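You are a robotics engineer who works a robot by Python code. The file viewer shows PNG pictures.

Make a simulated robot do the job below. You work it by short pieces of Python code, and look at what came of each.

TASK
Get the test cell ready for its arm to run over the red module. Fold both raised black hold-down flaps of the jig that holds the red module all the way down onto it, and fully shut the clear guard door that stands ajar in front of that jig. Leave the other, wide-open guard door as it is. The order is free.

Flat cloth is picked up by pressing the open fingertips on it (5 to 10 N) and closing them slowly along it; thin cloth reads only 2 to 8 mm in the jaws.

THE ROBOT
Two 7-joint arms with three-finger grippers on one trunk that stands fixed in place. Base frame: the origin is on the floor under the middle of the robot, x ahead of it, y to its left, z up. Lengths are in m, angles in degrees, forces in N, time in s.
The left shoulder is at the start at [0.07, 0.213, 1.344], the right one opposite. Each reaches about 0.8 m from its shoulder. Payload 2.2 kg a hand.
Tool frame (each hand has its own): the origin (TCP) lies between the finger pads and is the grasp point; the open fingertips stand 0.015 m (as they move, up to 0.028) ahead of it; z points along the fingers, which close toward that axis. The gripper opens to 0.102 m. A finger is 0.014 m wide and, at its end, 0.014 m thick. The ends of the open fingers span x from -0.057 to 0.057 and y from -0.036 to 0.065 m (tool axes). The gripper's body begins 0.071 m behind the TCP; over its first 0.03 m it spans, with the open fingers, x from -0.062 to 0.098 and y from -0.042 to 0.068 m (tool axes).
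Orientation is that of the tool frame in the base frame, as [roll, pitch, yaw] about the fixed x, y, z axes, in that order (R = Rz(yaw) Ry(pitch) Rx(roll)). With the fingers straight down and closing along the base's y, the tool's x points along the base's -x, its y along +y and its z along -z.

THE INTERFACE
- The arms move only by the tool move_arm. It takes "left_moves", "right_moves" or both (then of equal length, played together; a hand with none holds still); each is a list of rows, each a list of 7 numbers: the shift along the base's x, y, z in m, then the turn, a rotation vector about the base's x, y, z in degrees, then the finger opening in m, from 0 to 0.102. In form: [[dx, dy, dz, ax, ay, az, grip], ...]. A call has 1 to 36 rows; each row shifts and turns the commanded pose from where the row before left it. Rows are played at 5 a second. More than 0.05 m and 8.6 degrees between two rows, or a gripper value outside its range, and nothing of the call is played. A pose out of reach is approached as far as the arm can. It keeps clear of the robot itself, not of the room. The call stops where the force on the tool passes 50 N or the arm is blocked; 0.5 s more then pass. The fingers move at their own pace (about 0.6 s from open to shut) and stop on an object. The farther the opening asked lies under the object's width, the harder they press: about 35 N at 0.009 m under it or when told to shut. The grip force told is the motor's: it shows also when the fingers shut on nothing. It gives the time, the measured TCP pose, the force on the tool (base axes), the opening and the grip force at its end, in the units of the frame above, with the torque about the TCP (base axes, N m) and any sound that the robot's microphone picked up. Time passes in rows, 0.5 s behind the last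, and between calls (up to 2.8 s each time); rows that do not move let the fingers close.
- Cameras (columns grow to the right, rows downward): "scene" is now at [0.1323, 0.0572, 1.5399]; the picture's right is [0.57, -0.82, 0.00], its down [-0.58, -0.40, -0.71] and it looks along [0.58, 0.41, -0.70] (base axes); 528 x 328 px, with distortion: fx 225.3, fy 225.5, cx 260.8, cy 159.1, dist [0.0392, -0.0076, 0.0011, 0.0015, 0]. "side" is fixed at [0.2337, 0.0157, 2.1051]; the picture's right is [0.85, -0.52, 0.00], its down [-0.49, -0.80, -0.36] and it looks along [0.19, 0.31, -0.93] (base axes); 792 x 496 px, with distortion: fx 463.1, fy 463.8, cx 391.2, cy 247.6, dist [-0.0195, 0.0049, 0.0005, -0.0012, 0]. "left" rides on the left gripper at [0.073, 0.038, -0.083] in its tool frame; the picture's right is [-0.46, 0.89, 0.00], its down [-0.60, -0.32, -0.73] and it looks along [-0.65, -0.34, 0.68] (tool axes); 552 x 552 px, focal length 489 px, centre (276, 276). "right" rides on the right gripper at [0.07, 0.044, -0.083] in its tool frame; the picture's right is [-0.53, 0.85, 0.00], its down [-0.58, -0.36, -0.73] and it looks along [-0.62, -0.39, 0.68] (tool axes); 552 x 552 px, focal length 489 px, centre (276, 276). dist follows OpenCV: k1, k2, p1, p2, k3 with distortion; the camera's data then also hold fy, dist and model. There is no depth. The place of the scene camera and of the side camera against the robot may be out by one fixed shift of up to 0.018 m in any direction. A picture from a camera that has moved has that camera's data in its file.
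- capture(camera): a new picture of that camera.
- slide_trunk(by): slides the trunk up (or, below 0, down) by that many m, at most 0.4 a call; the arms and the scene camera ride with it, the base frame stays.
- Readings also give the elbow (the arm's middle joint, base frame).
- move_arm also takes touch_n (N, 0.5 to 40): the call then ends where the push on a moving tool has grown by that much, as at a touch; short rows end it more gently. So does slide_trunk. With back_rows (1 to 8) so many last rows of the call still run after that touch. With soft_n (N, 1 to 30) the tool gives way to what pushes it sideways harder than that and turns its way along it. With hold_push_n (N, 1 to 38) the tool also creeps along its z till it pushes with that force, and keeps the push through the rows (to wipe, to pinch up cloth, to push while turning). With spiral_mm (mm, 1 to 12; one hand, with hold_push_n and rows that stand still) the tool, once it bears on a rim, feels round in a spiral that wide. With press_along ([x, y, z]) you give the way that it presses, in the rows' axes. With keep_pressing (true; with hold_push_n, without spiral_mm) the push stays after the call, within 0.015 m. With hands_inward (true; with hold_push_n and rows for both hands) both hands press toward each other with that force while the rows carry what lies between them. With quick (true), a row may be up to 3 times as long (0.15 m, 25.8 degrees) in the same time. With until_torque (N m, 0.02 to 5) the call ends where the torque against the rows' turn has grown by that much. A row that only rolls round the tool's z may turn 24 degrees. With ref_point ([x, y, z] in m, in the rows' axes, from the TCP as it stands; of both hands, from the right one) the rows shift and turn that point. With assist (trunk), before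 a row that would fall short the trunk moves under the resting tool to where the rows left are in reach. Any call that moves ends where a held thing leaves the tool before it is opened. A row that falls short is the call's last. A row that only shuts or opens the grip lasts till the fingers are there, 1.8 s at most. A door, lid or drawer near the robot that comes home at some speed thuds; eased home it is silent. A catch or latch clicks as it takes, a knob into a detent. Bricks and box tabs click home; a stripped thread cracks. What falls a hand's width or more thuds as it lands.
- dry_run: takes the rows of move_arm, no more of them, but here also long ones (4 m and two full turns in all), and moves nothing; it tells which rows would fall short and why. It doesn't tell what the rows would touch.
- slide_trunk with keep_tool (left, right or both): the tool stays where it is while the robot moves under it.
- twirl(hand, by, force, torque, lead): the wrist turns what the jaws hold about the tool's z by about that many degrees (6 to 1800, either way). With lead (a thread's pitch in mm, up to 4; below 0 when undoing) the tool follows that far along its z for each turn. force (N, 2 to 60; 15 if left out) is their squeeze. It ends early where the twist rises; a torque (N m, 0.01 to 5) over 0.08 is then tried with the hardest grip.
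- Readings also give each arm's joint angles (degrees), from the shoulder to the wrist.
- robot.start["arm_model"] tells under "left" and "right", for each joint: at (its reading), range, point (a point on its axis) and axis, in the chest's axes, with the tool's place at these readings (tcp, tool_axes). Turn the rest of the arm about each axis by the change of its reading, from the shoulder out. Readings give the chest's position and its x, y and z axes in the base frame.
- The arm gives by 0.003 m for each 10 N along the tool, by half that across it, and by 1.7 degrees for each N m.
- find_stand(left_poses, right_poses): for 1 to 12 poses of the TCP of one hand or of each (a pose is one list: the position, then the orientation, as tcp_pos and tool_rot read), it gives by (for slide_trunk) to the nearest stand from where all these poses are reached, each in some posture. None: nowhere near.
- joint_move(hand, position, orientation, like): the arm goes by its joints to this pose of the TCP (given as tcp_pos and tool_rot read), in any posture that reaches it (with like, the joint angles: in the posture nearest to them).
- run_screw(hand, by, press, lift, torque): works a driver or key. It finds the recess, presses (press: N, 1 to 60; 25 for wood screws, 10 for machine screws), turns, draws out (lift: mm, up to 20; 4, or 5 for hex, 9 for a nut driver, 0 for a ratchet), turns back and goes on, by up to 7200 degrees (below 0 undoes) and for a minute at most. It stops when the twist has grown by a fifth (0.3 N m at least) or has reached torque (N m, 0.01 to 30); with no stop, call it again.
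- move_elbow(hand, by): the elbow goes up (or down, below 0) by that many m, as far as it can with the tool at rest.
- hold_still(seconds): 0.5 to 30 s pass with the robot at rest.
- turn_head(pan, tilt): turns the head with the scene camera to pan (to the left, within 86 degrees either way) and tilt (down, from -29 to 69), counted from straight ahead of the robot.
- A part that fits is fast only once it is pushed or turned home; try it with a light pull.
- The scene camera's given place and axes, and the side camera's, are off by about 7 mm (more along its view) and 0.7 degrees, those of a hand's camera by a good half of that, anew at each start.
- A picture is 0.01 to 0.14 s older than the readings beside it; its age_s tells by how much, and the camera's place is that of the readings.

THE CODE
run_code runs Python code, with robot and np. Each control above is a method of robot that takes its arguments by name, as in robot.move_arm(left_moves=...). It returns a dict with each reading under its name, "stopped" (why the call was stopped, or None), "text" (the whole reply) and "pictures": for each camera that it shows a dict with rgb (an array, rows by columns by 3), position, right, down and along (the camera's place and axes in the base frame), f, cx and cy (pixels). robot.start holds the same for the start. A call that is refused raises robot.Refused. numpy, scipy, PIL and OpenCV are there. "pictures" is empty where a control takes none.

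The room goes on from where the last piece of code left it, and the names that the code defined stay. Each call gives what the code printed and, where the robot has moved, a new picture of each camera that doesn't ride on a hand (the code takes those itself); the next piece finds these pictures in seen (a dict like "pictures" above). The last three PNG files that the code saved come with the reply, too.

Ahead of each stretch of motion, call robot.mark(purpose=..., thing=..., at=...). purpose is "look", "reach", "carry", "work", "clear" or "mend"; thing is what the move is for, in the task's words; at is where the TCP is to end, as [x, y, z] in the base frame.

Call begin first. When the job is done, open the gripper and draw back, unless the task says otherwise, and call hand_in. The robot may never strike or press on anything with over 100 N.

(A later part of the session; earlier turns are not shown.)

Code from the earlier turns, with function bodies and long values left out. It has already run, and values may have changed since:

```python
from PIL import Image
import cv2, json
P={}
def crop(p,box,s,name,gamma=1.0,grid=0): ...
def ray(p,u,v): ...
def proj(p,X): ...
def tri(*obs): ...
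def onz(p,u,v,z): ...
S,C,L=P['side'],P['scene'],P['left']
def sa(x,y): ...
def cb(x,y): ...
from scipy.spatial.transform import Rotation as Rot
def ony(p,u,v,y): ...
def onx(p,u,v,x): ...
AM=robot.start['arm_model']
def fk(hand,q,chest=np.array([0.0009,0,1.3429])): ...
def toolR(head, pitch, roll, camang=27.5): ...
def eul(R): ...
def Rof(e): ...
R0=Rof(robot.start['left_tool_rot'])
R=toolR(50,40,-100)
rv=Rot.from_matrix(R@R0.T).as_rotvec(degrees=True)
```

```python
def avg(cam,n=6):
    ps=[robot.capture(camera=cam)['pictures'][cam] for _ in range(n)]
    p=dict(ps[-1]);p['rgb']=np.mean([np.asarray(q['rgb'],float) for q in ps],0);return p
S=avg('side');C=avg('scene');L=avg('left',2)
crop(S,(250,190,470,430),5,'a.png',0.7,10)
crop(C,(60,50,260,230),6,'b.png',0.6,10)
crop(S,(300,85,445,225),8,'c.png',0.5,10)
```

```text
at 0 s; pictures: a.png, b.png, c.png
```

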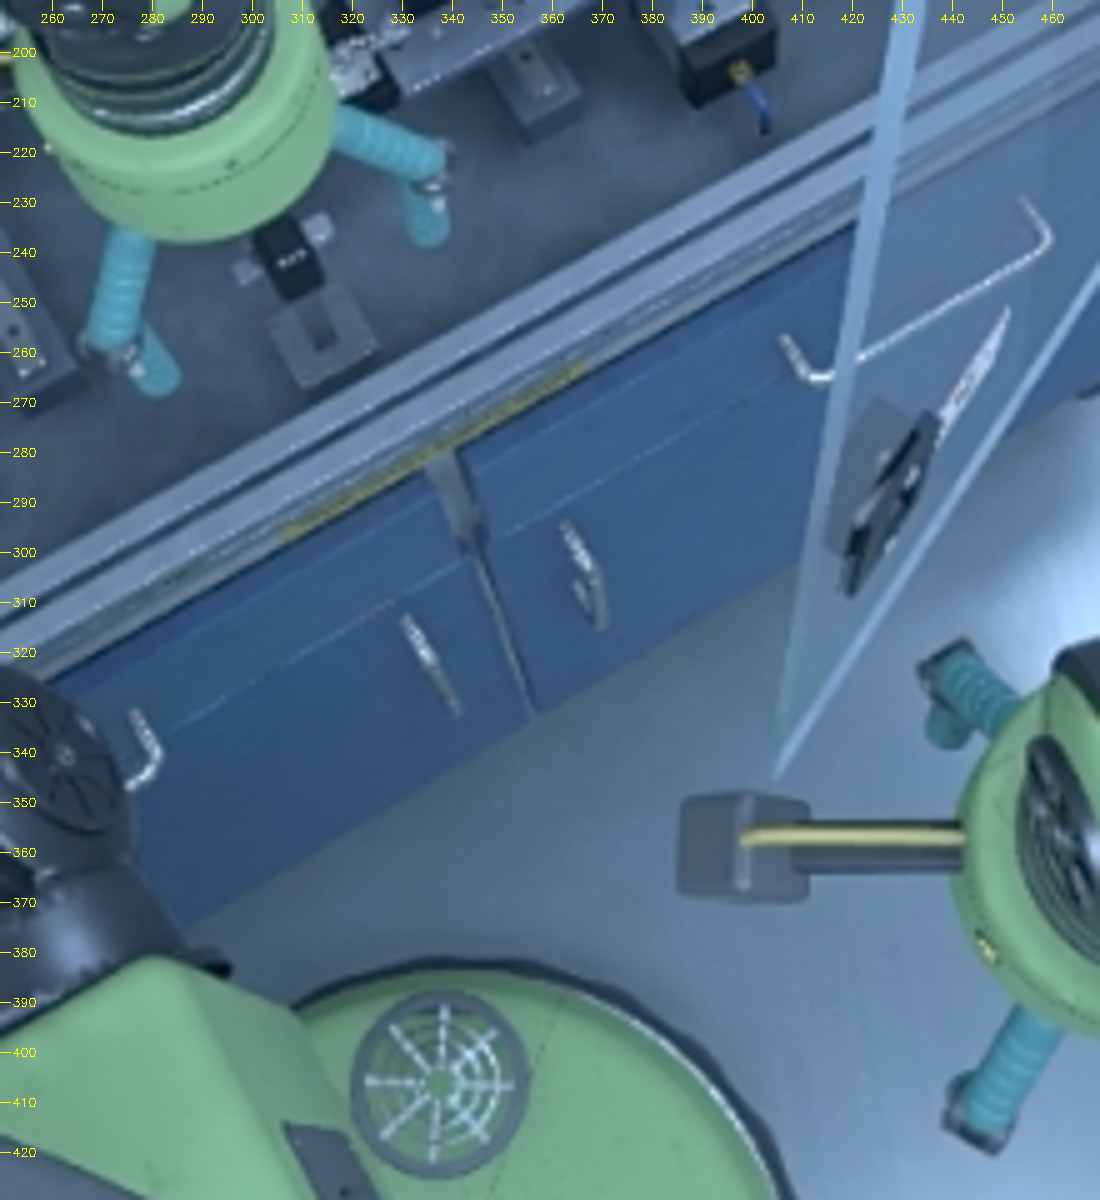

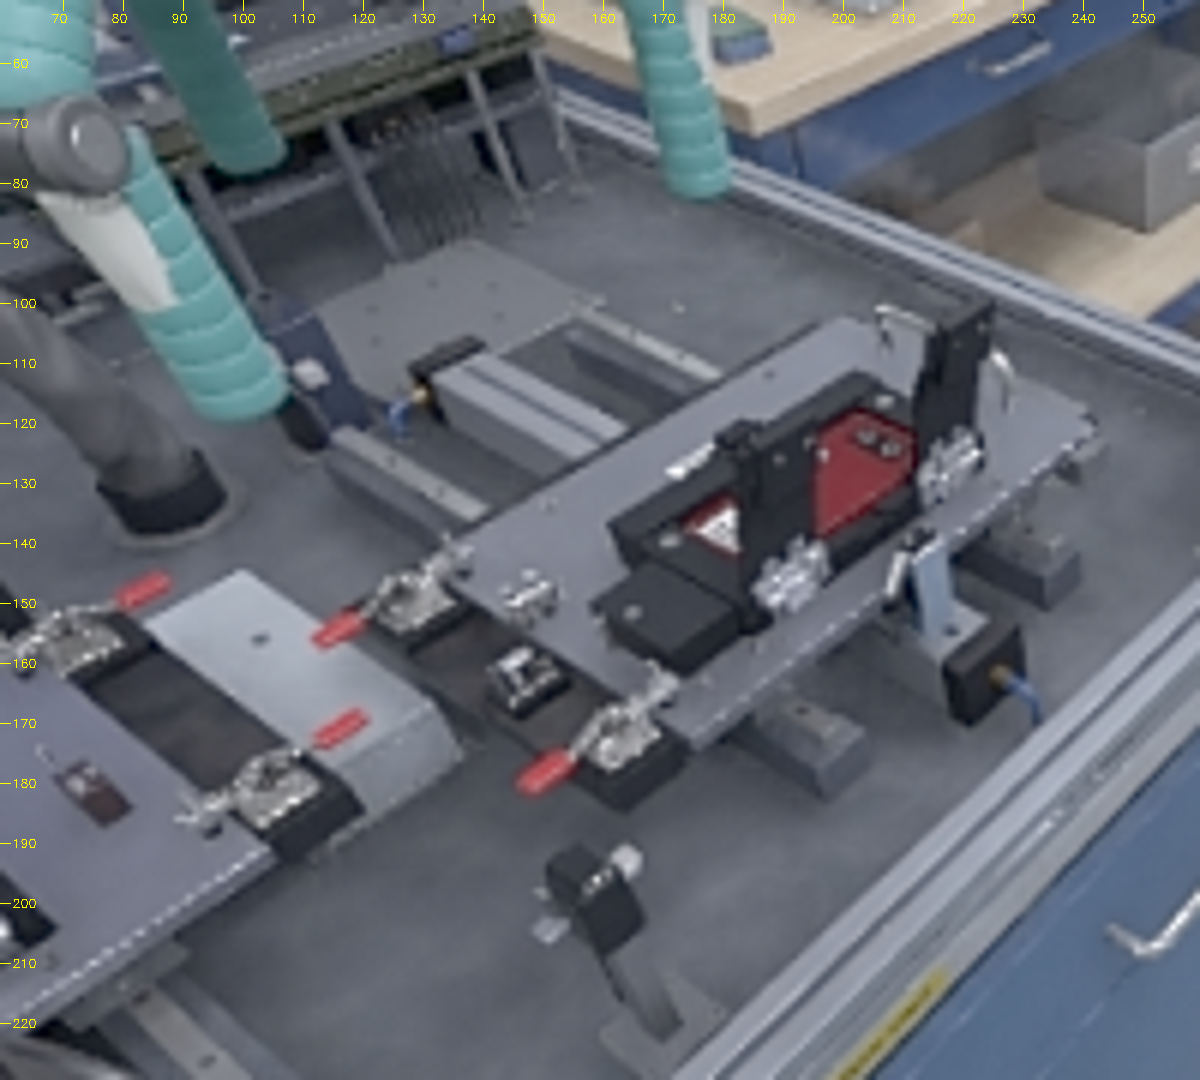

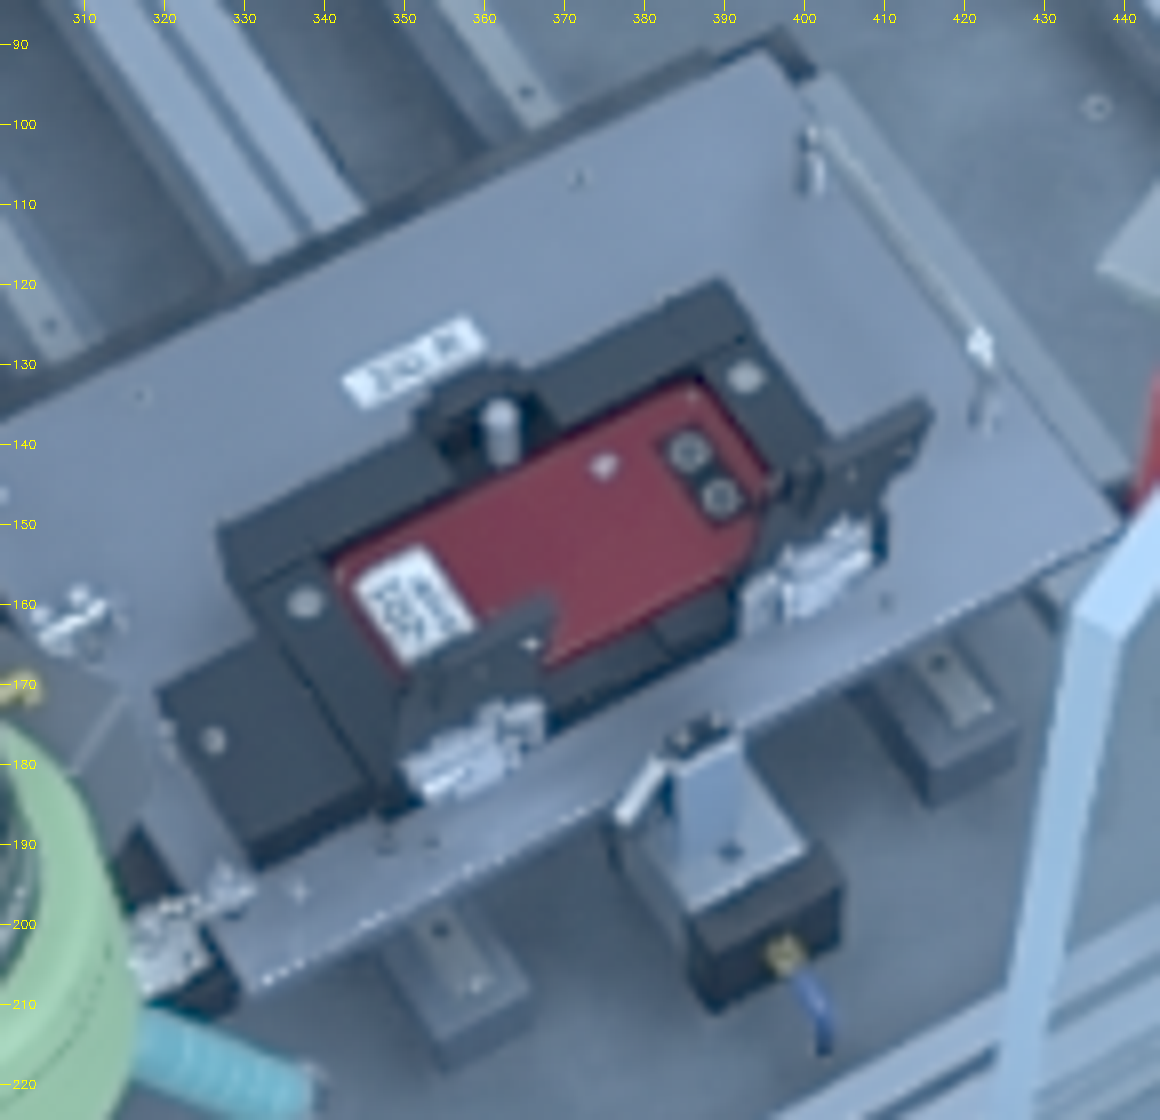

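```python
from scipy.optimize import least_squares
def adj(p,dt,rv):
    q=dict(p);R=Rot.from_rotvec(rv).as_matrix()
    q['position']=np.array(p['position'])+dt
    for k in('right','down','along'):q[k]=R@np.array(p[k])
    return q
def s5(x,y): return ('S',250+x/5-.5,190+y/5-.5)
def s8(x,y): return ('S',300+x/8-.5,85+y/8-.5)
def c6(x,y): return ('C',60+x/6-.5,50+y/6-.5)
def c3(x,y): return ('C',x/3-.5,y/3-.5)
def l2(x,y): return ('L',x/2-.5,y/2-.5)
feats={
'screwL':[s8(305,603),c6(670,540)],
'screwR':[s8(745,377),c6(885,401)],
'screwB':[s8(213,740),c6(632,612)],
'm1':[s8(688,452),c6(867,437)],
'm2':[s8(720,497),c6(891,448)],
'led':[s8(604,466),c6(823,454)],
'brass':[s8(785,954),c6(1000,676)],
'rail1':[s8(441,930),c6(802,711)],
'hole':[s8(731,852),c6(951,631)],
'pnl':[s8(250,990),c6(690,737)],
'pnr':[s8(1120,533),c6(1098,424)],
'sensor':[s5(292,259),c6(597,880)],
'h1':[s5(785,339),c6(1112,931),l2(802,75)],
'h1b':[s5(815,377),c6(1146,949),l2(759,98)],
'h2':[s5(1023,201),c3(810,534),l2(862,272)],
'h2b':[s5(1049,241),c3(826,543),l2(826,283)],
'doorfb':[s5(777,778),c3(834,776),l2(349,131)],
'hose':[s5(766,132),l2(969,148)],
'ylabR':[s5(587,367),c3(653,640)],
'ylabL':[s5(283,538),c3(513,782)],
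'washer':[s8(1096,107),c6(678,308)],
'dotL':[s8(531,643),c6(810,442)],
'dotL2':[s8(481,668),c6(780,459)],
'dotR':[s8(903,452),c6(982,327)],
'dotR2':[s8(851,474),c6(957,344)],
}
known={
'l210':([0.2517+.05,0.3283-.029,1.399],[s5(429,226),c6(698,182)]),
'l330':([0.2517-.05,0.3283-.029,1.399],[s5(157,376),c6(241,392)]),
'l90':([0.2517,0.3283+.058,1.399],[c6(251,155)]),
'r90':([0.3487,0.0067+.058,1.4466],[s5(946,726),c3(1165,238)]),
'r210':([0.3487+.05,0.0067-.029,1.4466],[c3(1552,250)]),
}
raw={'S':S,'C':C,'L':L}
def cams(x):
    return {'S':adj(S,x[0:3]+x[3:6],x[6:9]),'C':adj(C,x[0:3]+x[9:12],x[12:15]),'L':adj(L,x[15:18],x[18:21])}
names=list(feats)
X0=np.concatenate([tri(*[(raw[c],u,v) for c,u,v in feats[n]])[0] for n in names])
def res(x):
    cs=cams(x);r=[x[0:3]/.01,x[3:6]/.005,x[6:9]/.007,x[9:12]/.005,x[12:15]/.007,x[15:18]/.003,x[18:21]/.004]
    for i,n in enumerate(names):
        for c,u,v in feats[n]: r.append((proj(cs[c],x[21+3*i:24+3*i])[0]-[u,v])/(0.6 if c!='L' else 1.2))
    for n,(X,o) in known.items():
        for c,u,v in o: r.append((proj(cs[c],X)[0]-[u,v])/1.5)
    return np.concatenate(r)
sol=least_squares(res,np.r_[np.zeros(21),X0],loss='soft_l1')
print(sol.x[:21].reshape(-1,3).round(4),sol.cost)
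cs=cams(sol.x)
for n in names: print(n,tri(*[(cs[c],u,v) for c,u,v in feats[n]]))
for n,(X,o) in known.items(): print(n,[(proj(cs[c],X)[0]-[u,v]).round(1) for c,u,v in o])
T=lambda *o: tri(*[(cs[c],u,v) for c,u,v in o])
print('flapL tr',T(s8(560,607),c6(816,412)),'flapR tr',T(s8(935,413),c6(995,303)))
print('hingeL',T(s8(455,778),c6(790,590)),'hingeR',T(s8(830,575),c6(958,467)))
print('door hinge',tri((cs['L'],483,277),(cs['S'],515,175)))
```

```text
[[-0.0023 -0.0124 -0.0013]
 [-0.0023 -0.006   0.0018]
 [ 0.0027  0.0028  0.0003]
 [ 0.0016  0.0021 -0.0023]
 [-0.0076  0.0017  0.0005]
 [ 0.0097 -0.0015 -0.0008]
 [-0.0028 -0.0015  0.0012]] 100.03962867525846
screwL (array([0.452 , 0.6462, 1.0266]), [0.0001, 0.0001])
screwR (array([0.6261, 0.6457, 1.026 ]), [0.0003, 0.0003])
screwB (array([0.4011, 0.6175, 1.0238]), [0.0004, 0.0004])
m1 (array([0.5952, 0.6328, 1.0208]), [0.0005, 0.0005])
m2 (array([0.5949, 0.6111, 1.0216]), [0.0004, 0.0004])
led (array([0.5682, 0.6446, 1.0186]), [0.0002, 0.0002])
brass (array([0.5487, 0.4931, 0.9226]), [0.0001, 0.0001])
rail1 (array([0.4456, 0.5558, 0.9425]), [0.0002, 0.0002])
hole (array([0.5477, 0.5292, 0.9429]), [0.0006, 0.0006])
pnl (array([0.3705, 0.5441, 0.9961]), [0.0, 0.0])
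pnr (array([0.7117, 0.5368, 1.003 ]), [0.0, 0.0])
sensor (array([0.2731, 0.4748, 1.0346]), [0.0001, 0.0001])
h1 (array([0.5192, 0.3901, 0.763 ]), [0.0007, 0.0003, 0.0007])
h1b (array([0.5184, 0.3584, 0.77  ]), [0.0016, 0.0017, 0.0006])
h2 (array([0.6959, 0.3878, 0.7644]), [0.0015, 0.0016, 0.001])
h2b (array([0.6944, 0.358 , 0.7635]), [0.0004, 0.0006, 0.0002])
doorfb (array([0.3532, 0.1439, 0.9327]), [0.0009, 0.0004, 0.0012])
hose (array([0.548 , 0.4639, 0.8973]), [0.0008, 0.0008])
ylabR (array([0.3937, 0.4085, 0.8522]), [0.0001, 0.0001])
ylabL (array([0.1983, 0.4068, 0.8633]), [0.0001, 0.0001])
washer (array([0.6158, 0.6277, 1.1575]), [0.1098, 0.1098])
dotL (array([0.4851, 0.5403, 1.1207]), [0.0008, 0.0008])
dotL2 (array([0.4672, 0.5417, 1.1201]), [0.0001, 0.0001])
dotR (array([0.6176, 0.5384, 1.1229]), [0.0003, 0.0003])
dotR2 (array([0.6008, 0.5426, 1.1188]), [0.0006, 0.0006])
l210 [array([-0.3,  0. ]), array([ 0.4, -0. ])]
l330 [array([-0.1, -0. ]), array([0.5, 0.3])]
l90 [array([0.1, 0.4])]
r90 [array([1.2, 1.1]), array([-0.6, -0.2])]
r210 [array([-0. , -0.5])]
flapL tr (array([0.4948, 0.5405, 1.1335]), [0.0005, 0.0005]) flapR tr (array([0.6307, 0.5399, 1.1315]), [0.0004, 0.0004])
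hingeL (array([0.4635, 0.5627, 1.0225]), [0.0014, 0.0014]) hingeR (array([0.6128, 0.5704, 1.0132]), [0.0007, 0.0007])
door hinge (array([0.8842, 0.3908, 0.9345]), [0.0015, 0.0015])
at 0 s; pictures: none, as the robot has not moved
```

```python
feats.pop('washer');names=list(feats)
X0=np.concatenate([tri(*[(raw[c],u,v) for c,u,v in feats[n]])[0] for n in names])
sol=least_squares(res,np.r_[np.zeros(21),X0])
print(sol.x[:21].reshape(-1,3).round(4),sol.cost)
cs=cams(sol.x);CAL=sol.x[:21].copy()
for n in names: print(n,tri(*[(cs[c],u,v) for c,u,v in feats[n]]))
print('flapL tr',T(s8(560,607),c6(816,412)),'flapR tr',T(s8(935,413),c6(995,303)))
print('door hinge',tri((cs['L'],483,277),(cs['S'],515,175)))
for head,pitch in [(45,30),(45,40),(45,50),(55,30),(55,40),(55,50),(65,30),(65,40),(65,50),(75,35),(90,35)]:
  for roll in (-60,0):
    R=toolR(head,pitch,roll);z=R[:,2]
    poses=[[*(np.array(t)-0.02*z).round(4).tolist(),*eul(R)] for t in ([0.47,0.5,1.11],[0.47,0.65,1.05],[0.605,0.5,1.11],[0.605,0.65,1.05])]
    print(head,pitch,roll,robot.find_stand(left_poses=poses)['text'])
```

```text
[[-0.0018 -0.013  -0.0009]
 [-0.0018 -0.0056  0.002 ]
 [ 0.003   0.0049 -0.0006]
 [ 0.0014  0.0023 -0.0023]
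 [-0.0075  0.0036  0.0013]
 [ 0.0059 -0.0015 -0.0005]
 [-0.0031 -0.0037  0.0022]] 10.90143819977259
screwL (array([0.4513, 0.6468, 1.0257]), [0.0, 0.0])
screwR (array([0.6255, 0.6461, 1.025 ]), [0.0001, 0.0001])
screwB (array([0.4004, 0.6182, 1.0229]), [0.0003, 0.0003])
m1 (array([0.5946, 0.6333, 1.0198]), [0.0003, 0.0003])
m2 (array([0.5942, 0.6115, 1.0206]), [0.0002, 0.0002])
led (array([0.5676, 0.6451, 1.0177]), [0.0, 0.0])
brass (array([0.5477, 0.4933, 0.9219]), [0.0, 0.0])
rail1 (array([0.4447, 0.5562, 0.9416]), [0.0001, 0.0001])
hole (array([0.5467, 0.5295, 0.9421]), [0.0007, 0.0007])
pnl (array([0.3696, 0.5447, 0.9953]), [0.0, 0.0])
pnr (array([0.7109, 0.5369, 1.0021]), [0.0002, 0.0002])
sensor (array([0.2723, 0.4755, 1.0338]), [0.0002, 0.0002])
h1 (array([0.5177, 0.3901, 0.7626]), [0.0006, 0.0003, 0.0006])
h1b (array([0.5168, 0.3584, 0.7697]), [0.0016, 0.0016, 0.0007])
h2 (array([0.6945, 0.3878, 0.764 ]), [0.0013, 0.0016, 0.0014])
h2b (array([0.6929, 0.358 , 0.7632]), [0.0004, 0.0004, 0.0003])
doorfb (array([0.3515, 0.1438, 0.9334]), [0.0011, 0.0008, 0.0019])
hose (array([0.5473, 0.4645, 0.8953]), [0.0008, 0.0008])
ylabR (array([0.3924, 0.4087, 0.8517]), [0.0002, 0.0002])
ylabL (array([0.197 , 0.4076, 0.8619]), [0.0001, 0.0001])
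dotL (array([0.4846, 0.5407, 1.12  ]), [0.0007, 0.0007])
dotL2 (array([0.4667, 0.5421, 1.1195]), [0.0002, 0.0002])
dotR (array([0.6171, 0.5387, 1.1221]), [0.0005, 0.0005])
dotR2 (array([0.6003, 0.5429, 1.118 ]), [0.0008, 0.0008])
flapL tr (array([0.4943, 0.5408, 1.1329]), [0.0006, 0.0006]) flapR tr (array([0.6303, 0.5402, 1.1307]), [0.0002, 0.0002])
door hinge (array([0.8828, 0.3907, 0.9348]), [0.0022, 0.0022])
45 30 -60 by: -0.1
45 30 0 by: -0.1
45 40 -60 by: -0.1
45 40 0 by: -0.1
45 50 -60 by: -0.1
45 50 0 by: -0.1
55 30 -60 by: -0.1
55 30 0 by: -0.1
55 40 -60 by: -0.1
55 40 0 by: -0.1
55 50 -60 by: -0.1
55 50 0 by: -0.1
65 30 -60 by: -0.1
65 30 0 by: -0.1
65 40 -60 by: -0.1
65 40 0 by: -0.1
65 50 -60 by: None
65 50 0 by: None
75 35 -60 by: -0.1
75 35 0 by: -0.1
90 35 -60 by: None
90 35 0 by: None
at 0 s; pictures: scene, side
```

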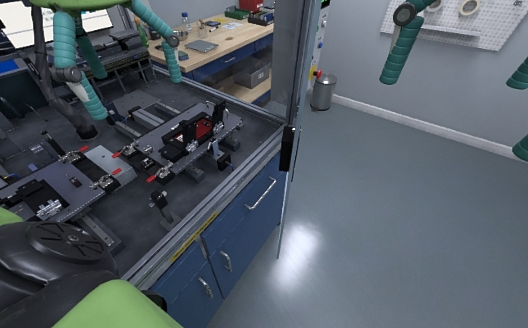

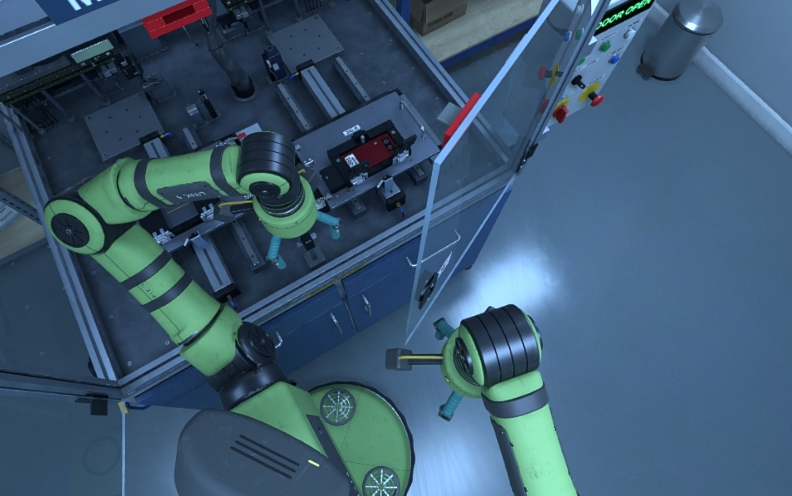

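```python
from scipy.interpolate import CubicSpline, PchipInterpolator
from scipy.spatial.transform import Slerp
def show(r,h=('left',)):
    print('t',r['t'],'stopped',r['stopped'])
    for k,v in r.items():
        if k in('pictures','text','t','stopped','chest axes'):continue
        if k.startswith('left') and 'left' not in h: continue
        if k.startswith('right') and 'right' not in h: continue
        print('  ',k,v)
def pose(r,h): return np.array(r[h+'_tcp_pos']),Rof(r[h+'_tool_rot'])
def torows(p0,R0,ps,Rs,g):
    rows=[];gs=np.broadcast_to(g,len(ps))
    for p,R,gg in zip(ps,Rs,gs):
        rows.append([*map(float,p-p0),*map(float,Rot.from_matrix(R@R0.T).as_rotvec(degrees=True)),float(gg)]);p0,R0=p,R
    return rows
def ease(n,a=0.25):
    t=(np.arange(n)+.5)/n;v=np.minimum(1,np.minimum(t,1-t)/a+0.15);return np.cumsum(v)/v.sum()
def path(pts,Ra,Rb,n):
    pts=np.array(pts,float);s=np.r_[0,np.cumsum(np.linalg.norm(np.diff(pts,axis=0),axis=1))];s/=s[-1]
    u=np.clip(ease(n),0,1);f=PchipInterpolator(s,pts)
    return list(f(u)),list(Slerp([0,1],Rot.from_matrix([Ra,Rb]))(u).as_matrix())
RF=toolR(60,40,-70)
tgt=np.array([0.39,0.475,1.18])
robot.mark(purpose='reach',thing='near black hold-down flap',at=tgt.tolist())
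r=robot.slide_trunk(by=-0.1);show(r)
p0,R0=pose(r,'left')
ps,Rs=path([p0,tgt],R0,RF,12)
rows=torows(p0,R0,ps,Rs,0.0)
d=robot.dry_run(left_moves=rows)['text'];print(d)
if d.startswith('every'):
    r=robot.move_arm(left_moves=rows);show(r)
    L1=avg('left',3);r1=r
    crop(L1,(0,0,552,552),2,'a.png',0.55,50)
```

```text
t 1.9 stopped None
   left_tcp_pos [0.2527, 0.328, 1.3107]
   left_tool_rot [180.0, 0.1, -179.9]
   left_contact_force [0.1, -0.4, -0.5]
   left_ft_torque [0.01, 0.02, -0.02]
   left_width 0.1001
   left_gripper_force 0.1
   left_joint angles [24.6, 128.4, 13.9, 116.8, -37.9, 104.9, -149.7]
   left_elbow [0.0151, 0.4428, 1.43]
   trunk travel left (down, up) [-0.781, 0.159]
   chest position [-0.0003, -0.0004, 1.2433]
   head pan, tilt [34.8, 44.6]
every row is in reach
t 4.8 stopped None
   left_tcp_pos [0.3903, 0.4736, 1.1799]
   left_tool_rot [130.2, 5.8, 154.9]
   left_contact_force [-0.4, 0.7, 0.0]
   left_ft_torque [0.02, 0.02, -0.01]
   left_width 0.0
   left_gripper_force 34.6
   left_joint angles [6.8, 120.1, -5.1, 135.1, -116.2, 83.8, -153.0]
   left_elbow [0.0793, 0.4763, 1.3938]
   left joints allow a turn about the tool's z of [30.0, -340.0]
   trunk travel left (down, up) [-0.781, 0.159]
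   chest position [0.0012, -0.0003, 1.2447]
   head pan, tilt [34.8, 44.6]
at 5 s; pictures: scene, side, a.png
```

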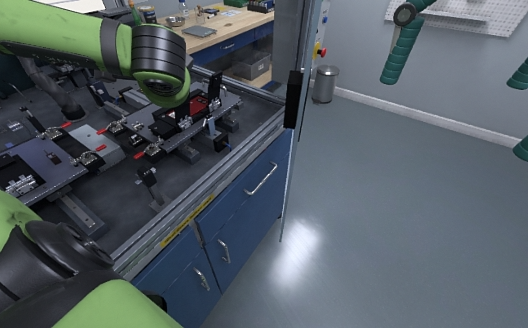

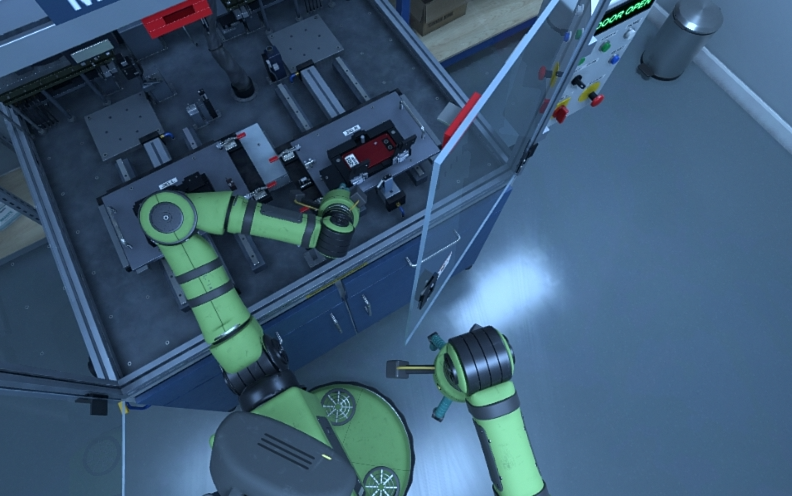

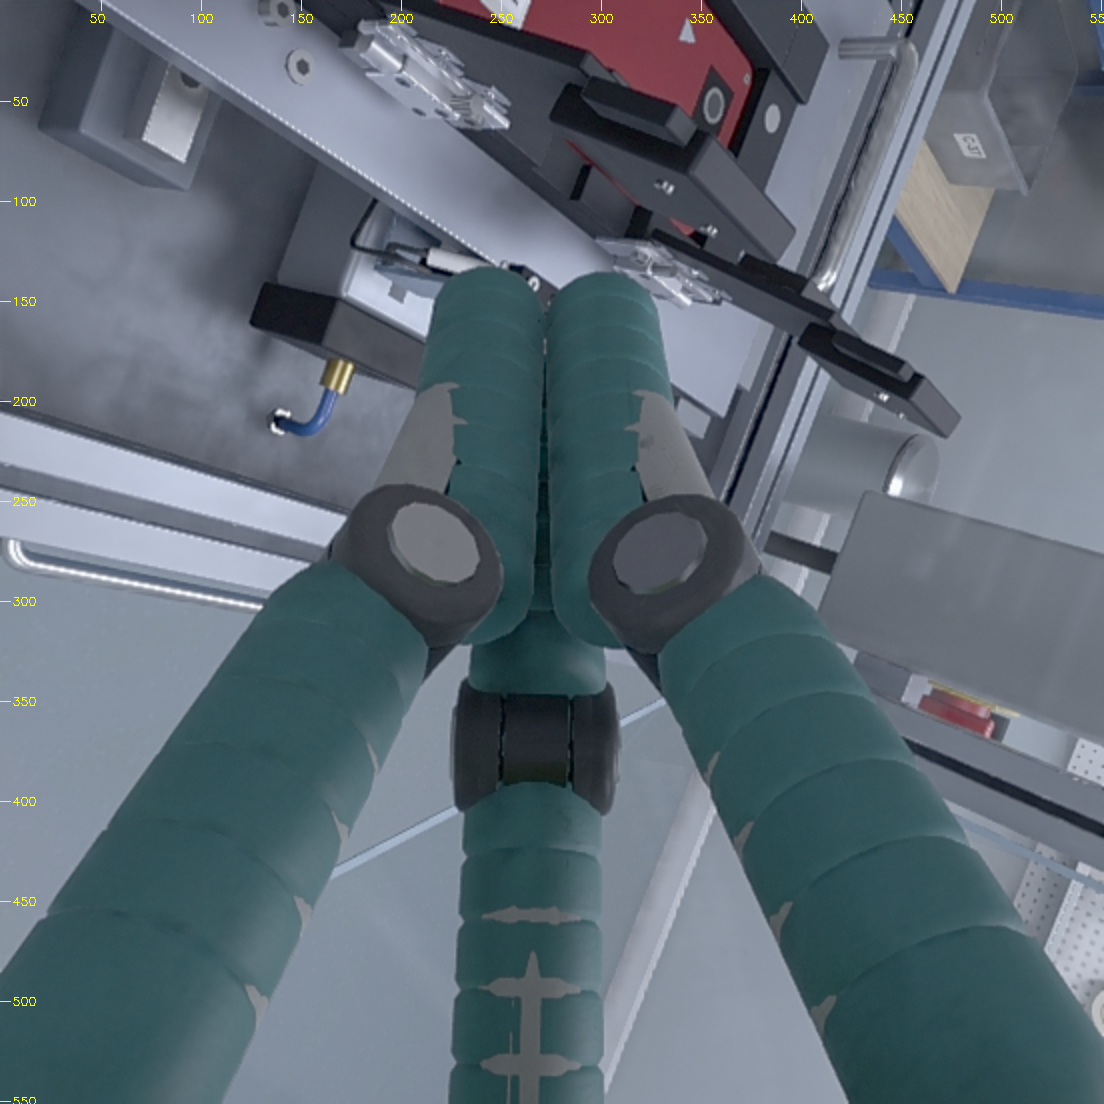

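```python
C1=avg('scene');S1=avg('side')
crop(L1,(150,0,410,160),5,'a.png',0.5,10)
crop(L1,(280,90,490,230),6,'b.png',0.5,10)
crop(C1,(150,60,250,150),10,'c.png',0.5,10)
print({k:v for k,v in L1.items() if k!='rgb'})
```

```text
{'position': array([0.2989, 0.4734, 1.2555]), 'right': array([0.5992, 0.3489, 0.7206]), 'down': array([ 0.1986, -0.9367,  0.2884]), 'along': array([ 0.7756, -0.0297, -0.6306]), 'f': 489.1, 'cx': 276.0, 'cy': 276.0, 'age_s': 0.116}
at 5 s; pictures: a.png, b.png, c.png
```

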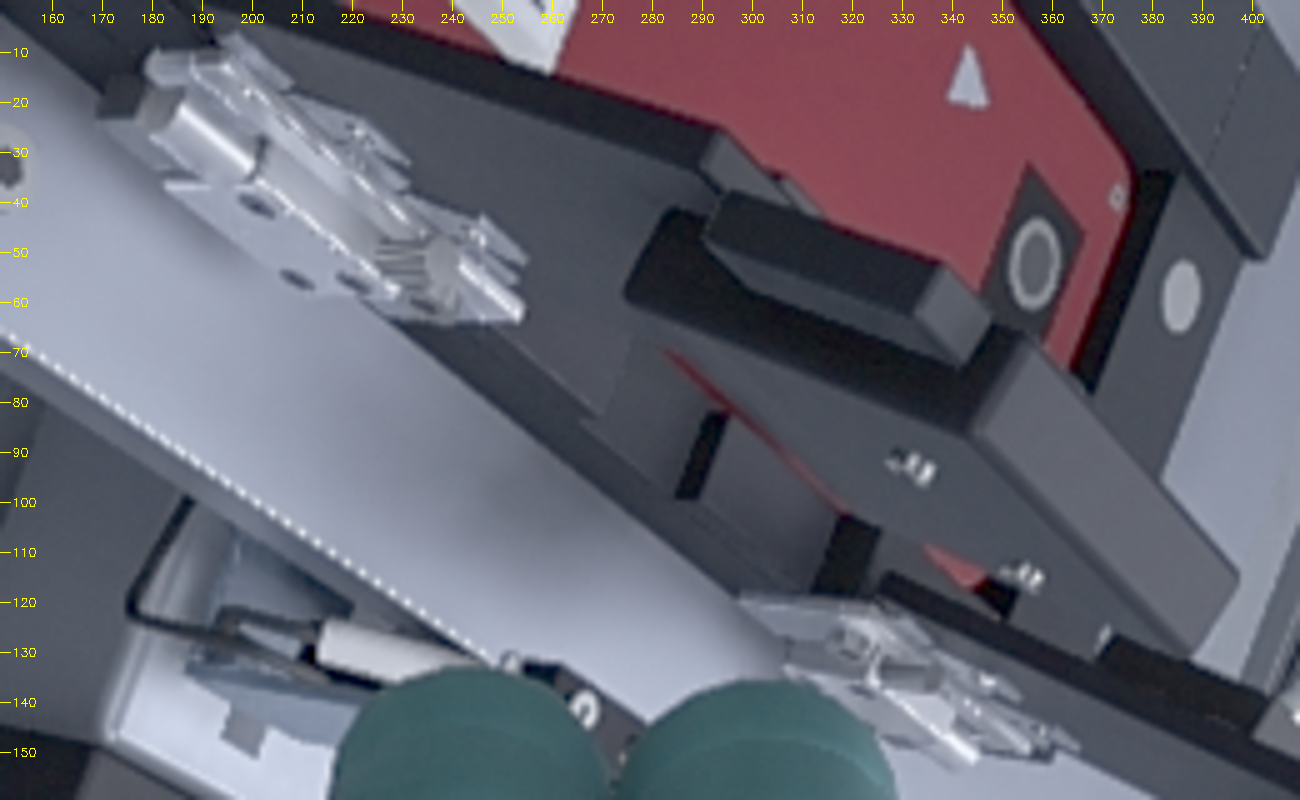

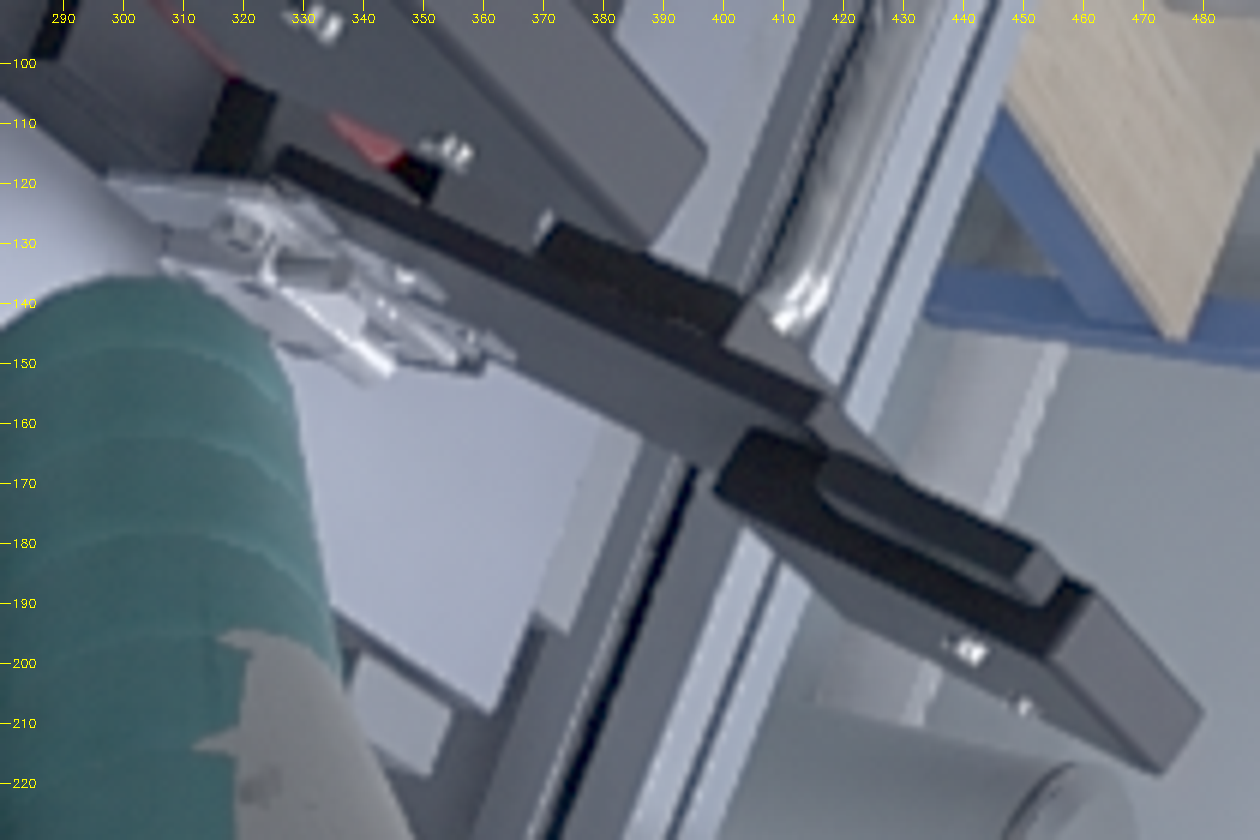

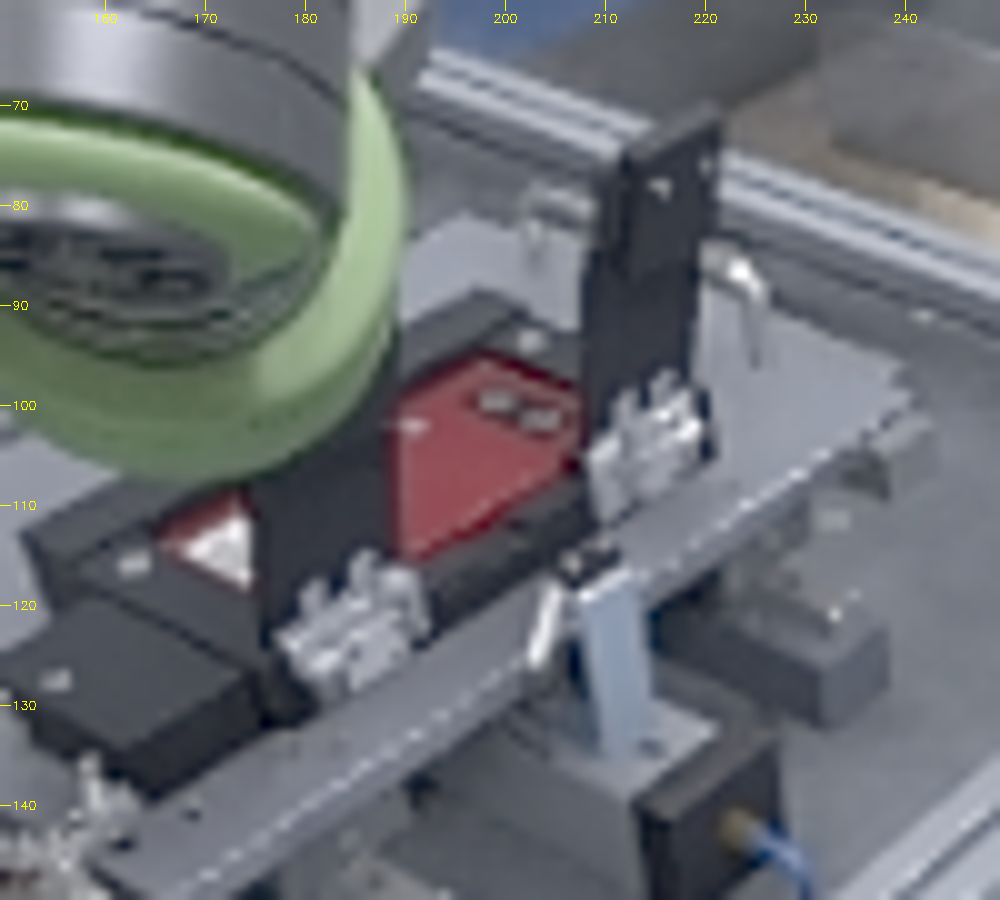

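```python
def la(x,y): return ('L1',150+x/5-.5,y/5-.5)
def lb(x,y): return ('L1',280+x/6-.5,90+y/6-.5)
def lf(x,y): return ('L1',x/2-.5,y/2-.5)
def cc(x,y): return ('C1',150+x/10-.5,60+y/10-.5)
add={'screwR':[la(1181,296),cc(531,340)],'m1':[la(1035,263),cc(495,402)],'led':[la(968,85),cc(411,425)],'dotL2':[la(912,467)],'dotL':[la(1022,575)],
'dotR2':[lb(964,650),cc(660,187)],'dotR':[lb(1020,706),cc(707,164)],'brass':[lf(338,376),cc(737,828)],'hose':[lf(280,421)],'rail1':[lf(192,79)],'screwL':[cc(133,564)],'screwB':[cc(56,680)],'h1b':[lf(14,563)]}
for k,v in add.items(): feats[k]=feats[k]+v
raw.update(L1=L1,C1=C1)
RL0=Rof(robot.start['left_tool_rot']);RL1=Rof(r1['left_tool_rot'])
def cams(x):
    D=RL1@RL0.T
    return {'S':adj(S,x[0:3]+x[3:6],x[6:9]),'C':adj(C,x[0:3]+x[9:12],x[12:15]),'C1':adj(C1,x[0:3]+x[9:12],x[12:15]),'L':adj(L,x[15:18],x[18:21]),'L1':adj(L1,D@x[15:18],D@x[18:21])}
X0=np.concatenate([tri(*[(raw[c],u,v) for c,u,v in feats[n]])[0] for n in names])
sol=least_squares(res,np.r_[CAL,X0],loss='soft_l1')
print(sol.x[:21].reshape(-1,3).round(4),sol.cost)
cs=cams(sol.x);CAL=sol.x[:21].copy()
for n in names: print(n,tri(*[(cs[c],u,v) for c,u,v in feats[n]]))
print('L tab far top',T(la(1193,655),s8(560,607),c6(816,412)))
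print('R tab far top',T(lb(1162,775),s8(935,413),c6(995,303),cc(722,118)))
print('R tab near top',T(lb(1052,655),cc(633,165),c6(940,330)))
O=lambda o,x: onx(cs[o[0]],o[1],o[2],x)
Y=lambda o,y: ony(cs[o[0]],o[1],o[2],y)
for x in (0.445,0.450,0.455):
    print(x,'tab top back',O(la(972,432),x),'front',O(la(1030,335),x),'tab low back',O(la(625,292),x),'plate top back',O(la(697,172),x),'plate top front',O(la(722,128),x),'plate low back',O(la(250,35),x),'pin',O(la(160,110),x))
for x in (0.49,0.495,0.5): print('far',O(la(1193,655),x))
for x in (0.58,0.585,0.59): print('R',O(lb(1052,655),x),O(lb(714,488),x),O(lb(270,178),x),O(lb(805,420),x))
p1,R1=pose(r1,'left')
for zt in (0.022,0.025,0.028):
  print(zt,[ (proj(cs['L1'],p1+R1@np.array([rr*np.cos(np.radians(a)),rr*np.sin(np.radians(a)),zt])+R1@np.array([.007*np.cos(.48),.007*np.sin(.48),0]))[0]*2).round() for rr,a in((.0085,90),(.0085,330))])
```

```text
[[-0.0028 -0.0126 -0.0007]
 [-0.0029 -0.0065  0.0028]
 [ 0.0032  0.0016 -0.001 ]
 [ 0.002   0.0022 -0.0031]
 [-0.0082  0.0002  0.0012]
 [ 0.01   -0.0017 -0.0003]
 [-0.0018 -0.002   0.0011]] 12.248406205285082
screwL (array([0.4547, 0.6501, 1.0216]), [0.0003, 0.0011, 0.001])
screwR (array([0.6295, 0.6491, 1.0219]), [0.0003, 0.0009, 0.0004, 0.0006])
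screwB (array([0.4031, 0.6207, 1.0197]), [0.0005, 0.0006, 0.0006])
m1 (array([0.5986, 0.6366, 1.0162]), [0.0003, 0.0011, 0.0001, 0.0008])
m2 (array([0.597 , 0.6129, 1.0198]), [0.0001, 0.0001])
led (array([0.57  , 0.647 , 1.0165]), [0.0005, 0.0003, 0.0002, 0.001])
brass (array([0.5496, 0.4931, 0.922 ]), [0.0009, 0.0003, 0.0009, 0.0004])
rail1 (array([0.4472, 0.5572, 0.9405]), [0.0001, 0.0001, 0.0001])
hole (array([0.5496, 0.5306, 0.941 ]), [0.0008, 0.0008])
pnl (array([0.3718, 0.5459, 0.9937]), [0.0001, 0.0001])
pnr (array([0.714 , 0.538 , 1.0017]), [0.0003, 0.0003])
sensor (array([0.274 , 0.4764, 1.0322]), [0.0001, 0.0001])
h1 (array([0.5209, 0.3907, 0.7613]), [0.0006, 0.0003, 0.0007])
h1b (array([0.5193, 0.3581, 0.7708]), [0.0017, 0.0017, 0.0008, 0.0008])
h2 (array([0.698 , 0.3883, 0.763 ]), [0.0013, 0.0014, 0.001])
h2b (array([0.6965, 0.3585, 0.7621]), [0.0002, 0.0005, 0.0003])
doorfb (array([0.354 , 0.1439, 0.9321]), [0.0007, 0.0005, 0.0012])
hose (array([0.5512, 0.4661, 0.8921]), [0.0011, 0.0013, 0.0009])
ylabR (array([0.3951, 0.4095, 0.85  ]), [0.0002, 0.0002])
ylabL (array([0.1991, 0.4084, 0.8593]), [0.0001, 0.0001])
dotL (array([0.4867, 0.542 , 1.1192]), [0.0005, 0.0007, 0.0003])
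dotL2 (array([0.4687, 0.5433, 1.1183]), [0.0003, 0.0004, 0.0003])
dotR (array([0.6209, 0.5409, 1.12  ]), [0.0006, 0.0012, 0.0005, 0.0012])
dotR2 (array([0.6016, 0.5419, 1.1197]), [0.0007, 0.0016, 0.0006, 0.0006])
L tab far top (array([0.4957, 0.5406, 1.1336]), [0.0004, 0.0007, 0.001])
R tab far top (array([0.6313, 0.5399, 1.1322]), [0.0013, 0.0006, 0.0006, 0.0012])
R tab near top (array([0.5885, 0.5396, 1.1341]), [0.0008, 0.0025, 0.0021])
0.445 tab top back [0.445  0.5351 1.1423] front [0.445  0.5425 1.1442] tab low back [0.445  0.5452 1.1027] plate top back [0.445  0.5555 1.1058] plate top front [0.445  0.5592 1.1068] plate low back [0.445  0.571  1.0391] pin [0.445  0.5637 1.0286]
0.45 tab top back [0.45   0.5375 1.1382] front [0.45   0.5452 1.1401] tab low back [0.45   0.548  1.0972] plate top back [0.45   0.5587 1.1004] plate top front [0.45   0.5625 1.1014] plate low back [0.45   0.5747 1.0313] pin [0.45   0.5672 1.0204]
0.455 tab top back [0.455  0.54   1.1341] front [0.455  0.5479 1.1361] tab low back [0.455  0.5508 1.0916] plate top back [0.455  0.5618 1.095 ] plate top front [0.455  0.5658 1.096 ] plate low back [0.455  0.5785 1.0234] pin [0.455  0.5707 1.0121]
far [0.49   0.538  1.1375]
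far [0.495  0.54   1.1343]
far [0.5    0.5419 1.1311]
R [0.58   0.5373 1.1386] [0.58   0.5475 1.0974] [0.58   0.5752 1.0254] [0.58   0.5562 1.1046]
R [0.585  0.5386 1.1365] [0.585  0.549  1.0945] [0.585  0.5771 1.0212] [0.585  0.5578 1.1018]
R [0.59   0.5398 1.1343] [0.59   0.5504 1.0916] [0.59   0.5791 1.0169] [0.59   0.5594 1.099 ]
0.022 [array([590., 270.]), array([468., 266.])]
0.025 [array([590., 257.]), array([470., 253.])]
0.028 [array([589., 245.]), array([471., 240.])]
at 5 s; pictures: none, as the robot has not moved
```

```python
H=np.array([0.577,1.025])
tips=[RF@np.array([.0085*np.cos(a),.0085*np.sin(a),0.016]) for a in np.radians([90,210,330])]
tc=RF@np.array([0,0,0.016])
def arc(x,th,gap=0.0,rad=0.093):
    t=np.radians(th);d=np.array([0,np.cos(t),np.sin(t)]);m=np.array([0,-np.sin(t),np.cos(t)])
    sup=max(-(q-tc)@m for q in tips)+0.007
    return np.array([x,*H])+rad*d+(0.009+sup+gap)*m-tc
for th in (104,90,70,45,20,0): print(th,arc(0.476,th).round(4))
p0,R0=pose(r,'left')
pre=arc(0.476,104,0.012)
robot.mark(purpose='reach',thing='near black hold-down flap',at=pre.round(4).tolist())
ps,Rs=path([p0,arc(0.468,104,0.022)+[0,0,0.008],pre],R0,RF,6)
r=robot.move_arm(left_moves=torows(p0,R0,ps,Rs,0.0));show(r)
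La=avg('left',1)
p0,R0=pose(r,'left')
ps=[arc(0.476,104,0.005)]+[arc(0.476,t) for t in np.linspace(103,68,8)]
robot.mark(purpose='work',thing='near black hold-down flap',at=arc(0.476,0).round(4).tolist())
r=robot.move_arm(left_moves=torows(p0,RF,ps,[RF]*len(ps),0.0));show(r)
Lb=avg('left',2)
crop(La,(0,0,552,552),1.5,'a.png',0.55,50);crop(Lb,(0,0,552,552),1.5,'b.png',0.55,50)
```

```text
104 [0.4699 0.5219 1.12  ]
90 [0.4699 0.5451 1.1283]
70 [0.4699 0.5806 1.1291]
45 [0.4699 0.6186 1.1146]
20 [0.4699 0.647  1.0858]
0 [0.4699 0.6594 1.0552]
t 6.5 stopped None
   left_tcp_pos [0.4693, 0.5124, 1.1176]
   left_tool_rot [130.1, 5.9, 154.9]
   left_contact_force [-0.8, 0.4, -0.2]
   left_ft_torque [0.03, 0.01, 0.02]
   left_width 0.0
   left_gripper_force 34.8
   left_joint angles [-22.6, 120.4, 6.7, 116.7, -124.6, 72.4, -150.3]
   left_elbow [0.1555, 0.4746, 1.3756]
   left joints allow a turn about the tool's z of [30.0, -340.0]
   trunk travel left (down, up) [-0.781, 0.159]
   chest position [-0.0016, 0.0005, 1.2431]
   head pan, tilt [34.8, 44.6]
t 8.8 stopped None
   left_tcp_pos [0.469, 0.5838, 1.1275]
   left_tool_rot [130.1, 5.9, 154.9]
   left_contact_force [0.0, 0.0, -0.7]
   left_ft_torque [0.02, 0.01, -0.03]
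   left_width 0.0
   left_gripper_force 34.9
   left_joint angles [-13.7, 114.8, -1.6, 107.0, -124.9, 65.7, -163.7]
   left_elbow [0.1278, 0.4852, 1.359]
   left joints allow a turn about the tool's z of [30.0, -350.0]
   trunk travel left (down, up) [-0.781, 0.159]
   chest position [-0.0012, 0.0008, 1.2426]
   head pan, tilt [34.8, 44.6]
   heard click
at 9 s; pictures: scene, side, a.png, b.png
```

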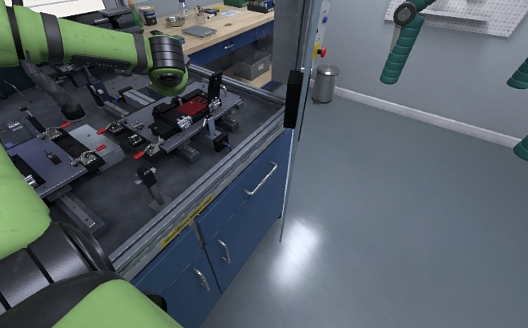

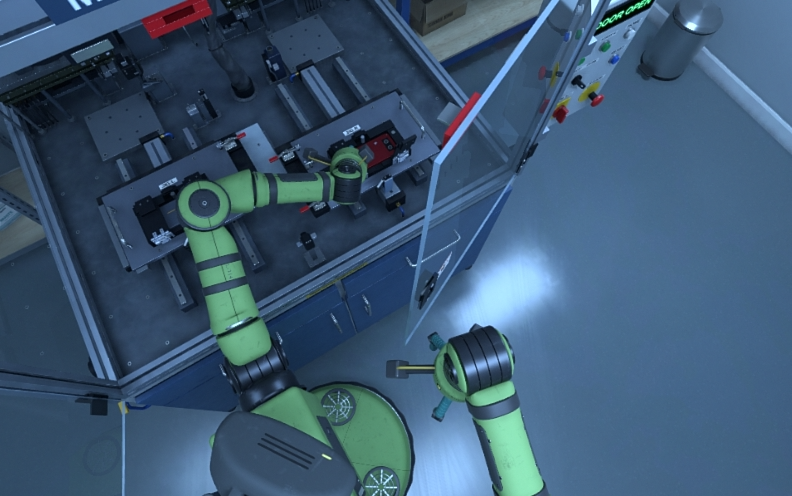

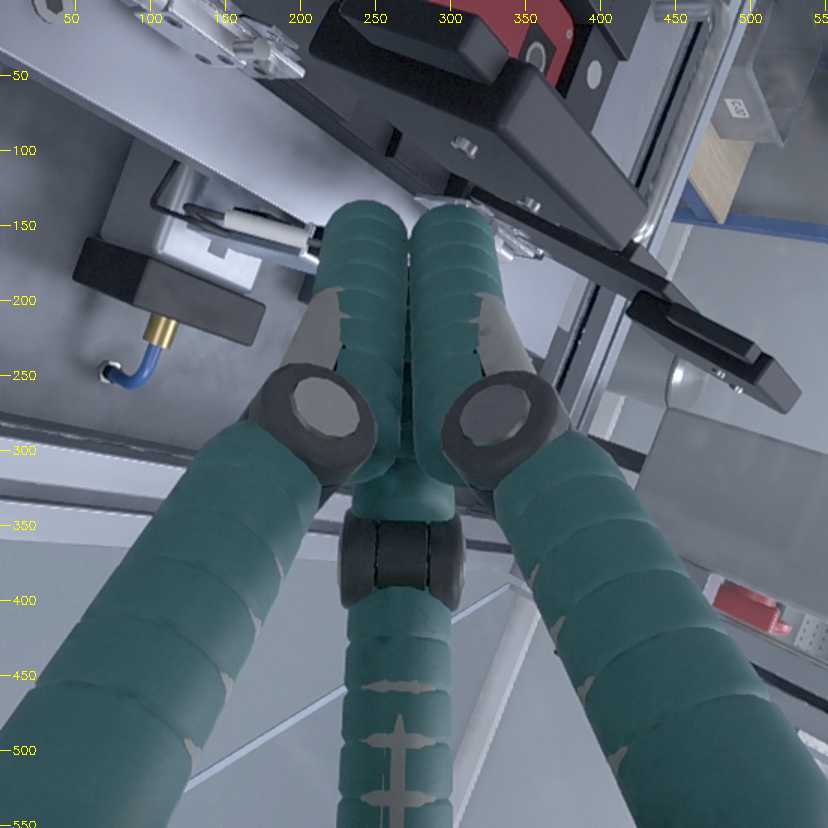

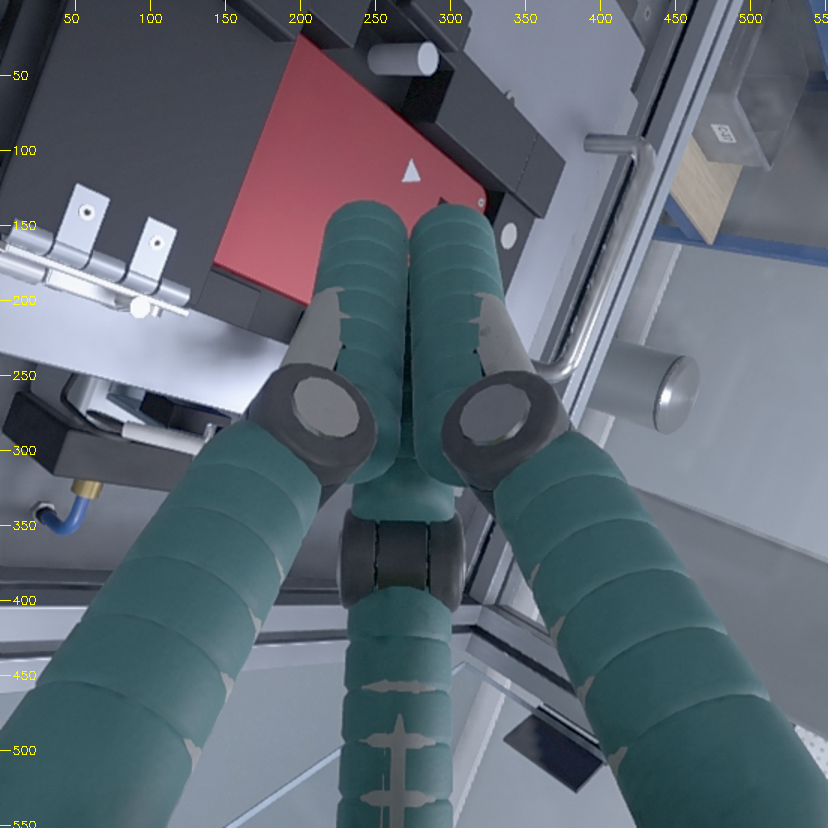

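```python
def calL(p,r):
    D=Rof(r['left_tool_rot'])@RL0.T;return adj(p,D@CAL[15:18],D@CAL[18:21])
def calS(p): return adj(p,CAL[0:3]+CAL[3:6],CAL[6:9])
def calC(p): return adj(p,CAL[0:3]+CAL[9:12],CAL[12:15])
Lc=calL(Lb,r)
print('plate edge',onx(Lc,213/1.5,263/1.5,0.503),onx(Lc,295/1.5,42/1.5,0.503))
print('barrel',onx(Lc,186/1.5,297/1.5,0.5))
C2=calC(avg('scene'))
crop(C2,(140,65,240,145),10,'a.png',0.5,10)
crop(Lb,(0,0,400,250),3,'b.png',0.45,20)
print(proj(C2,[[0.455,0.692,1.034],[0.496,0.692,1.034],[0.455,0.648,1.034],[0.496,0.648,1.034]]))
```

```text
plate edge [0.503  0.5905 1.0229] [0.503  0.6548 1.0236]
barrel [0.5    0.5791 1.0209]
[[153.01070227 107.83719328]
 [163.56304092 102.38804472]
 [161.96821595 112.33720023]
 [172.4535485  106.61204387]]
at 9 s; pictures: a.png, b.png
```

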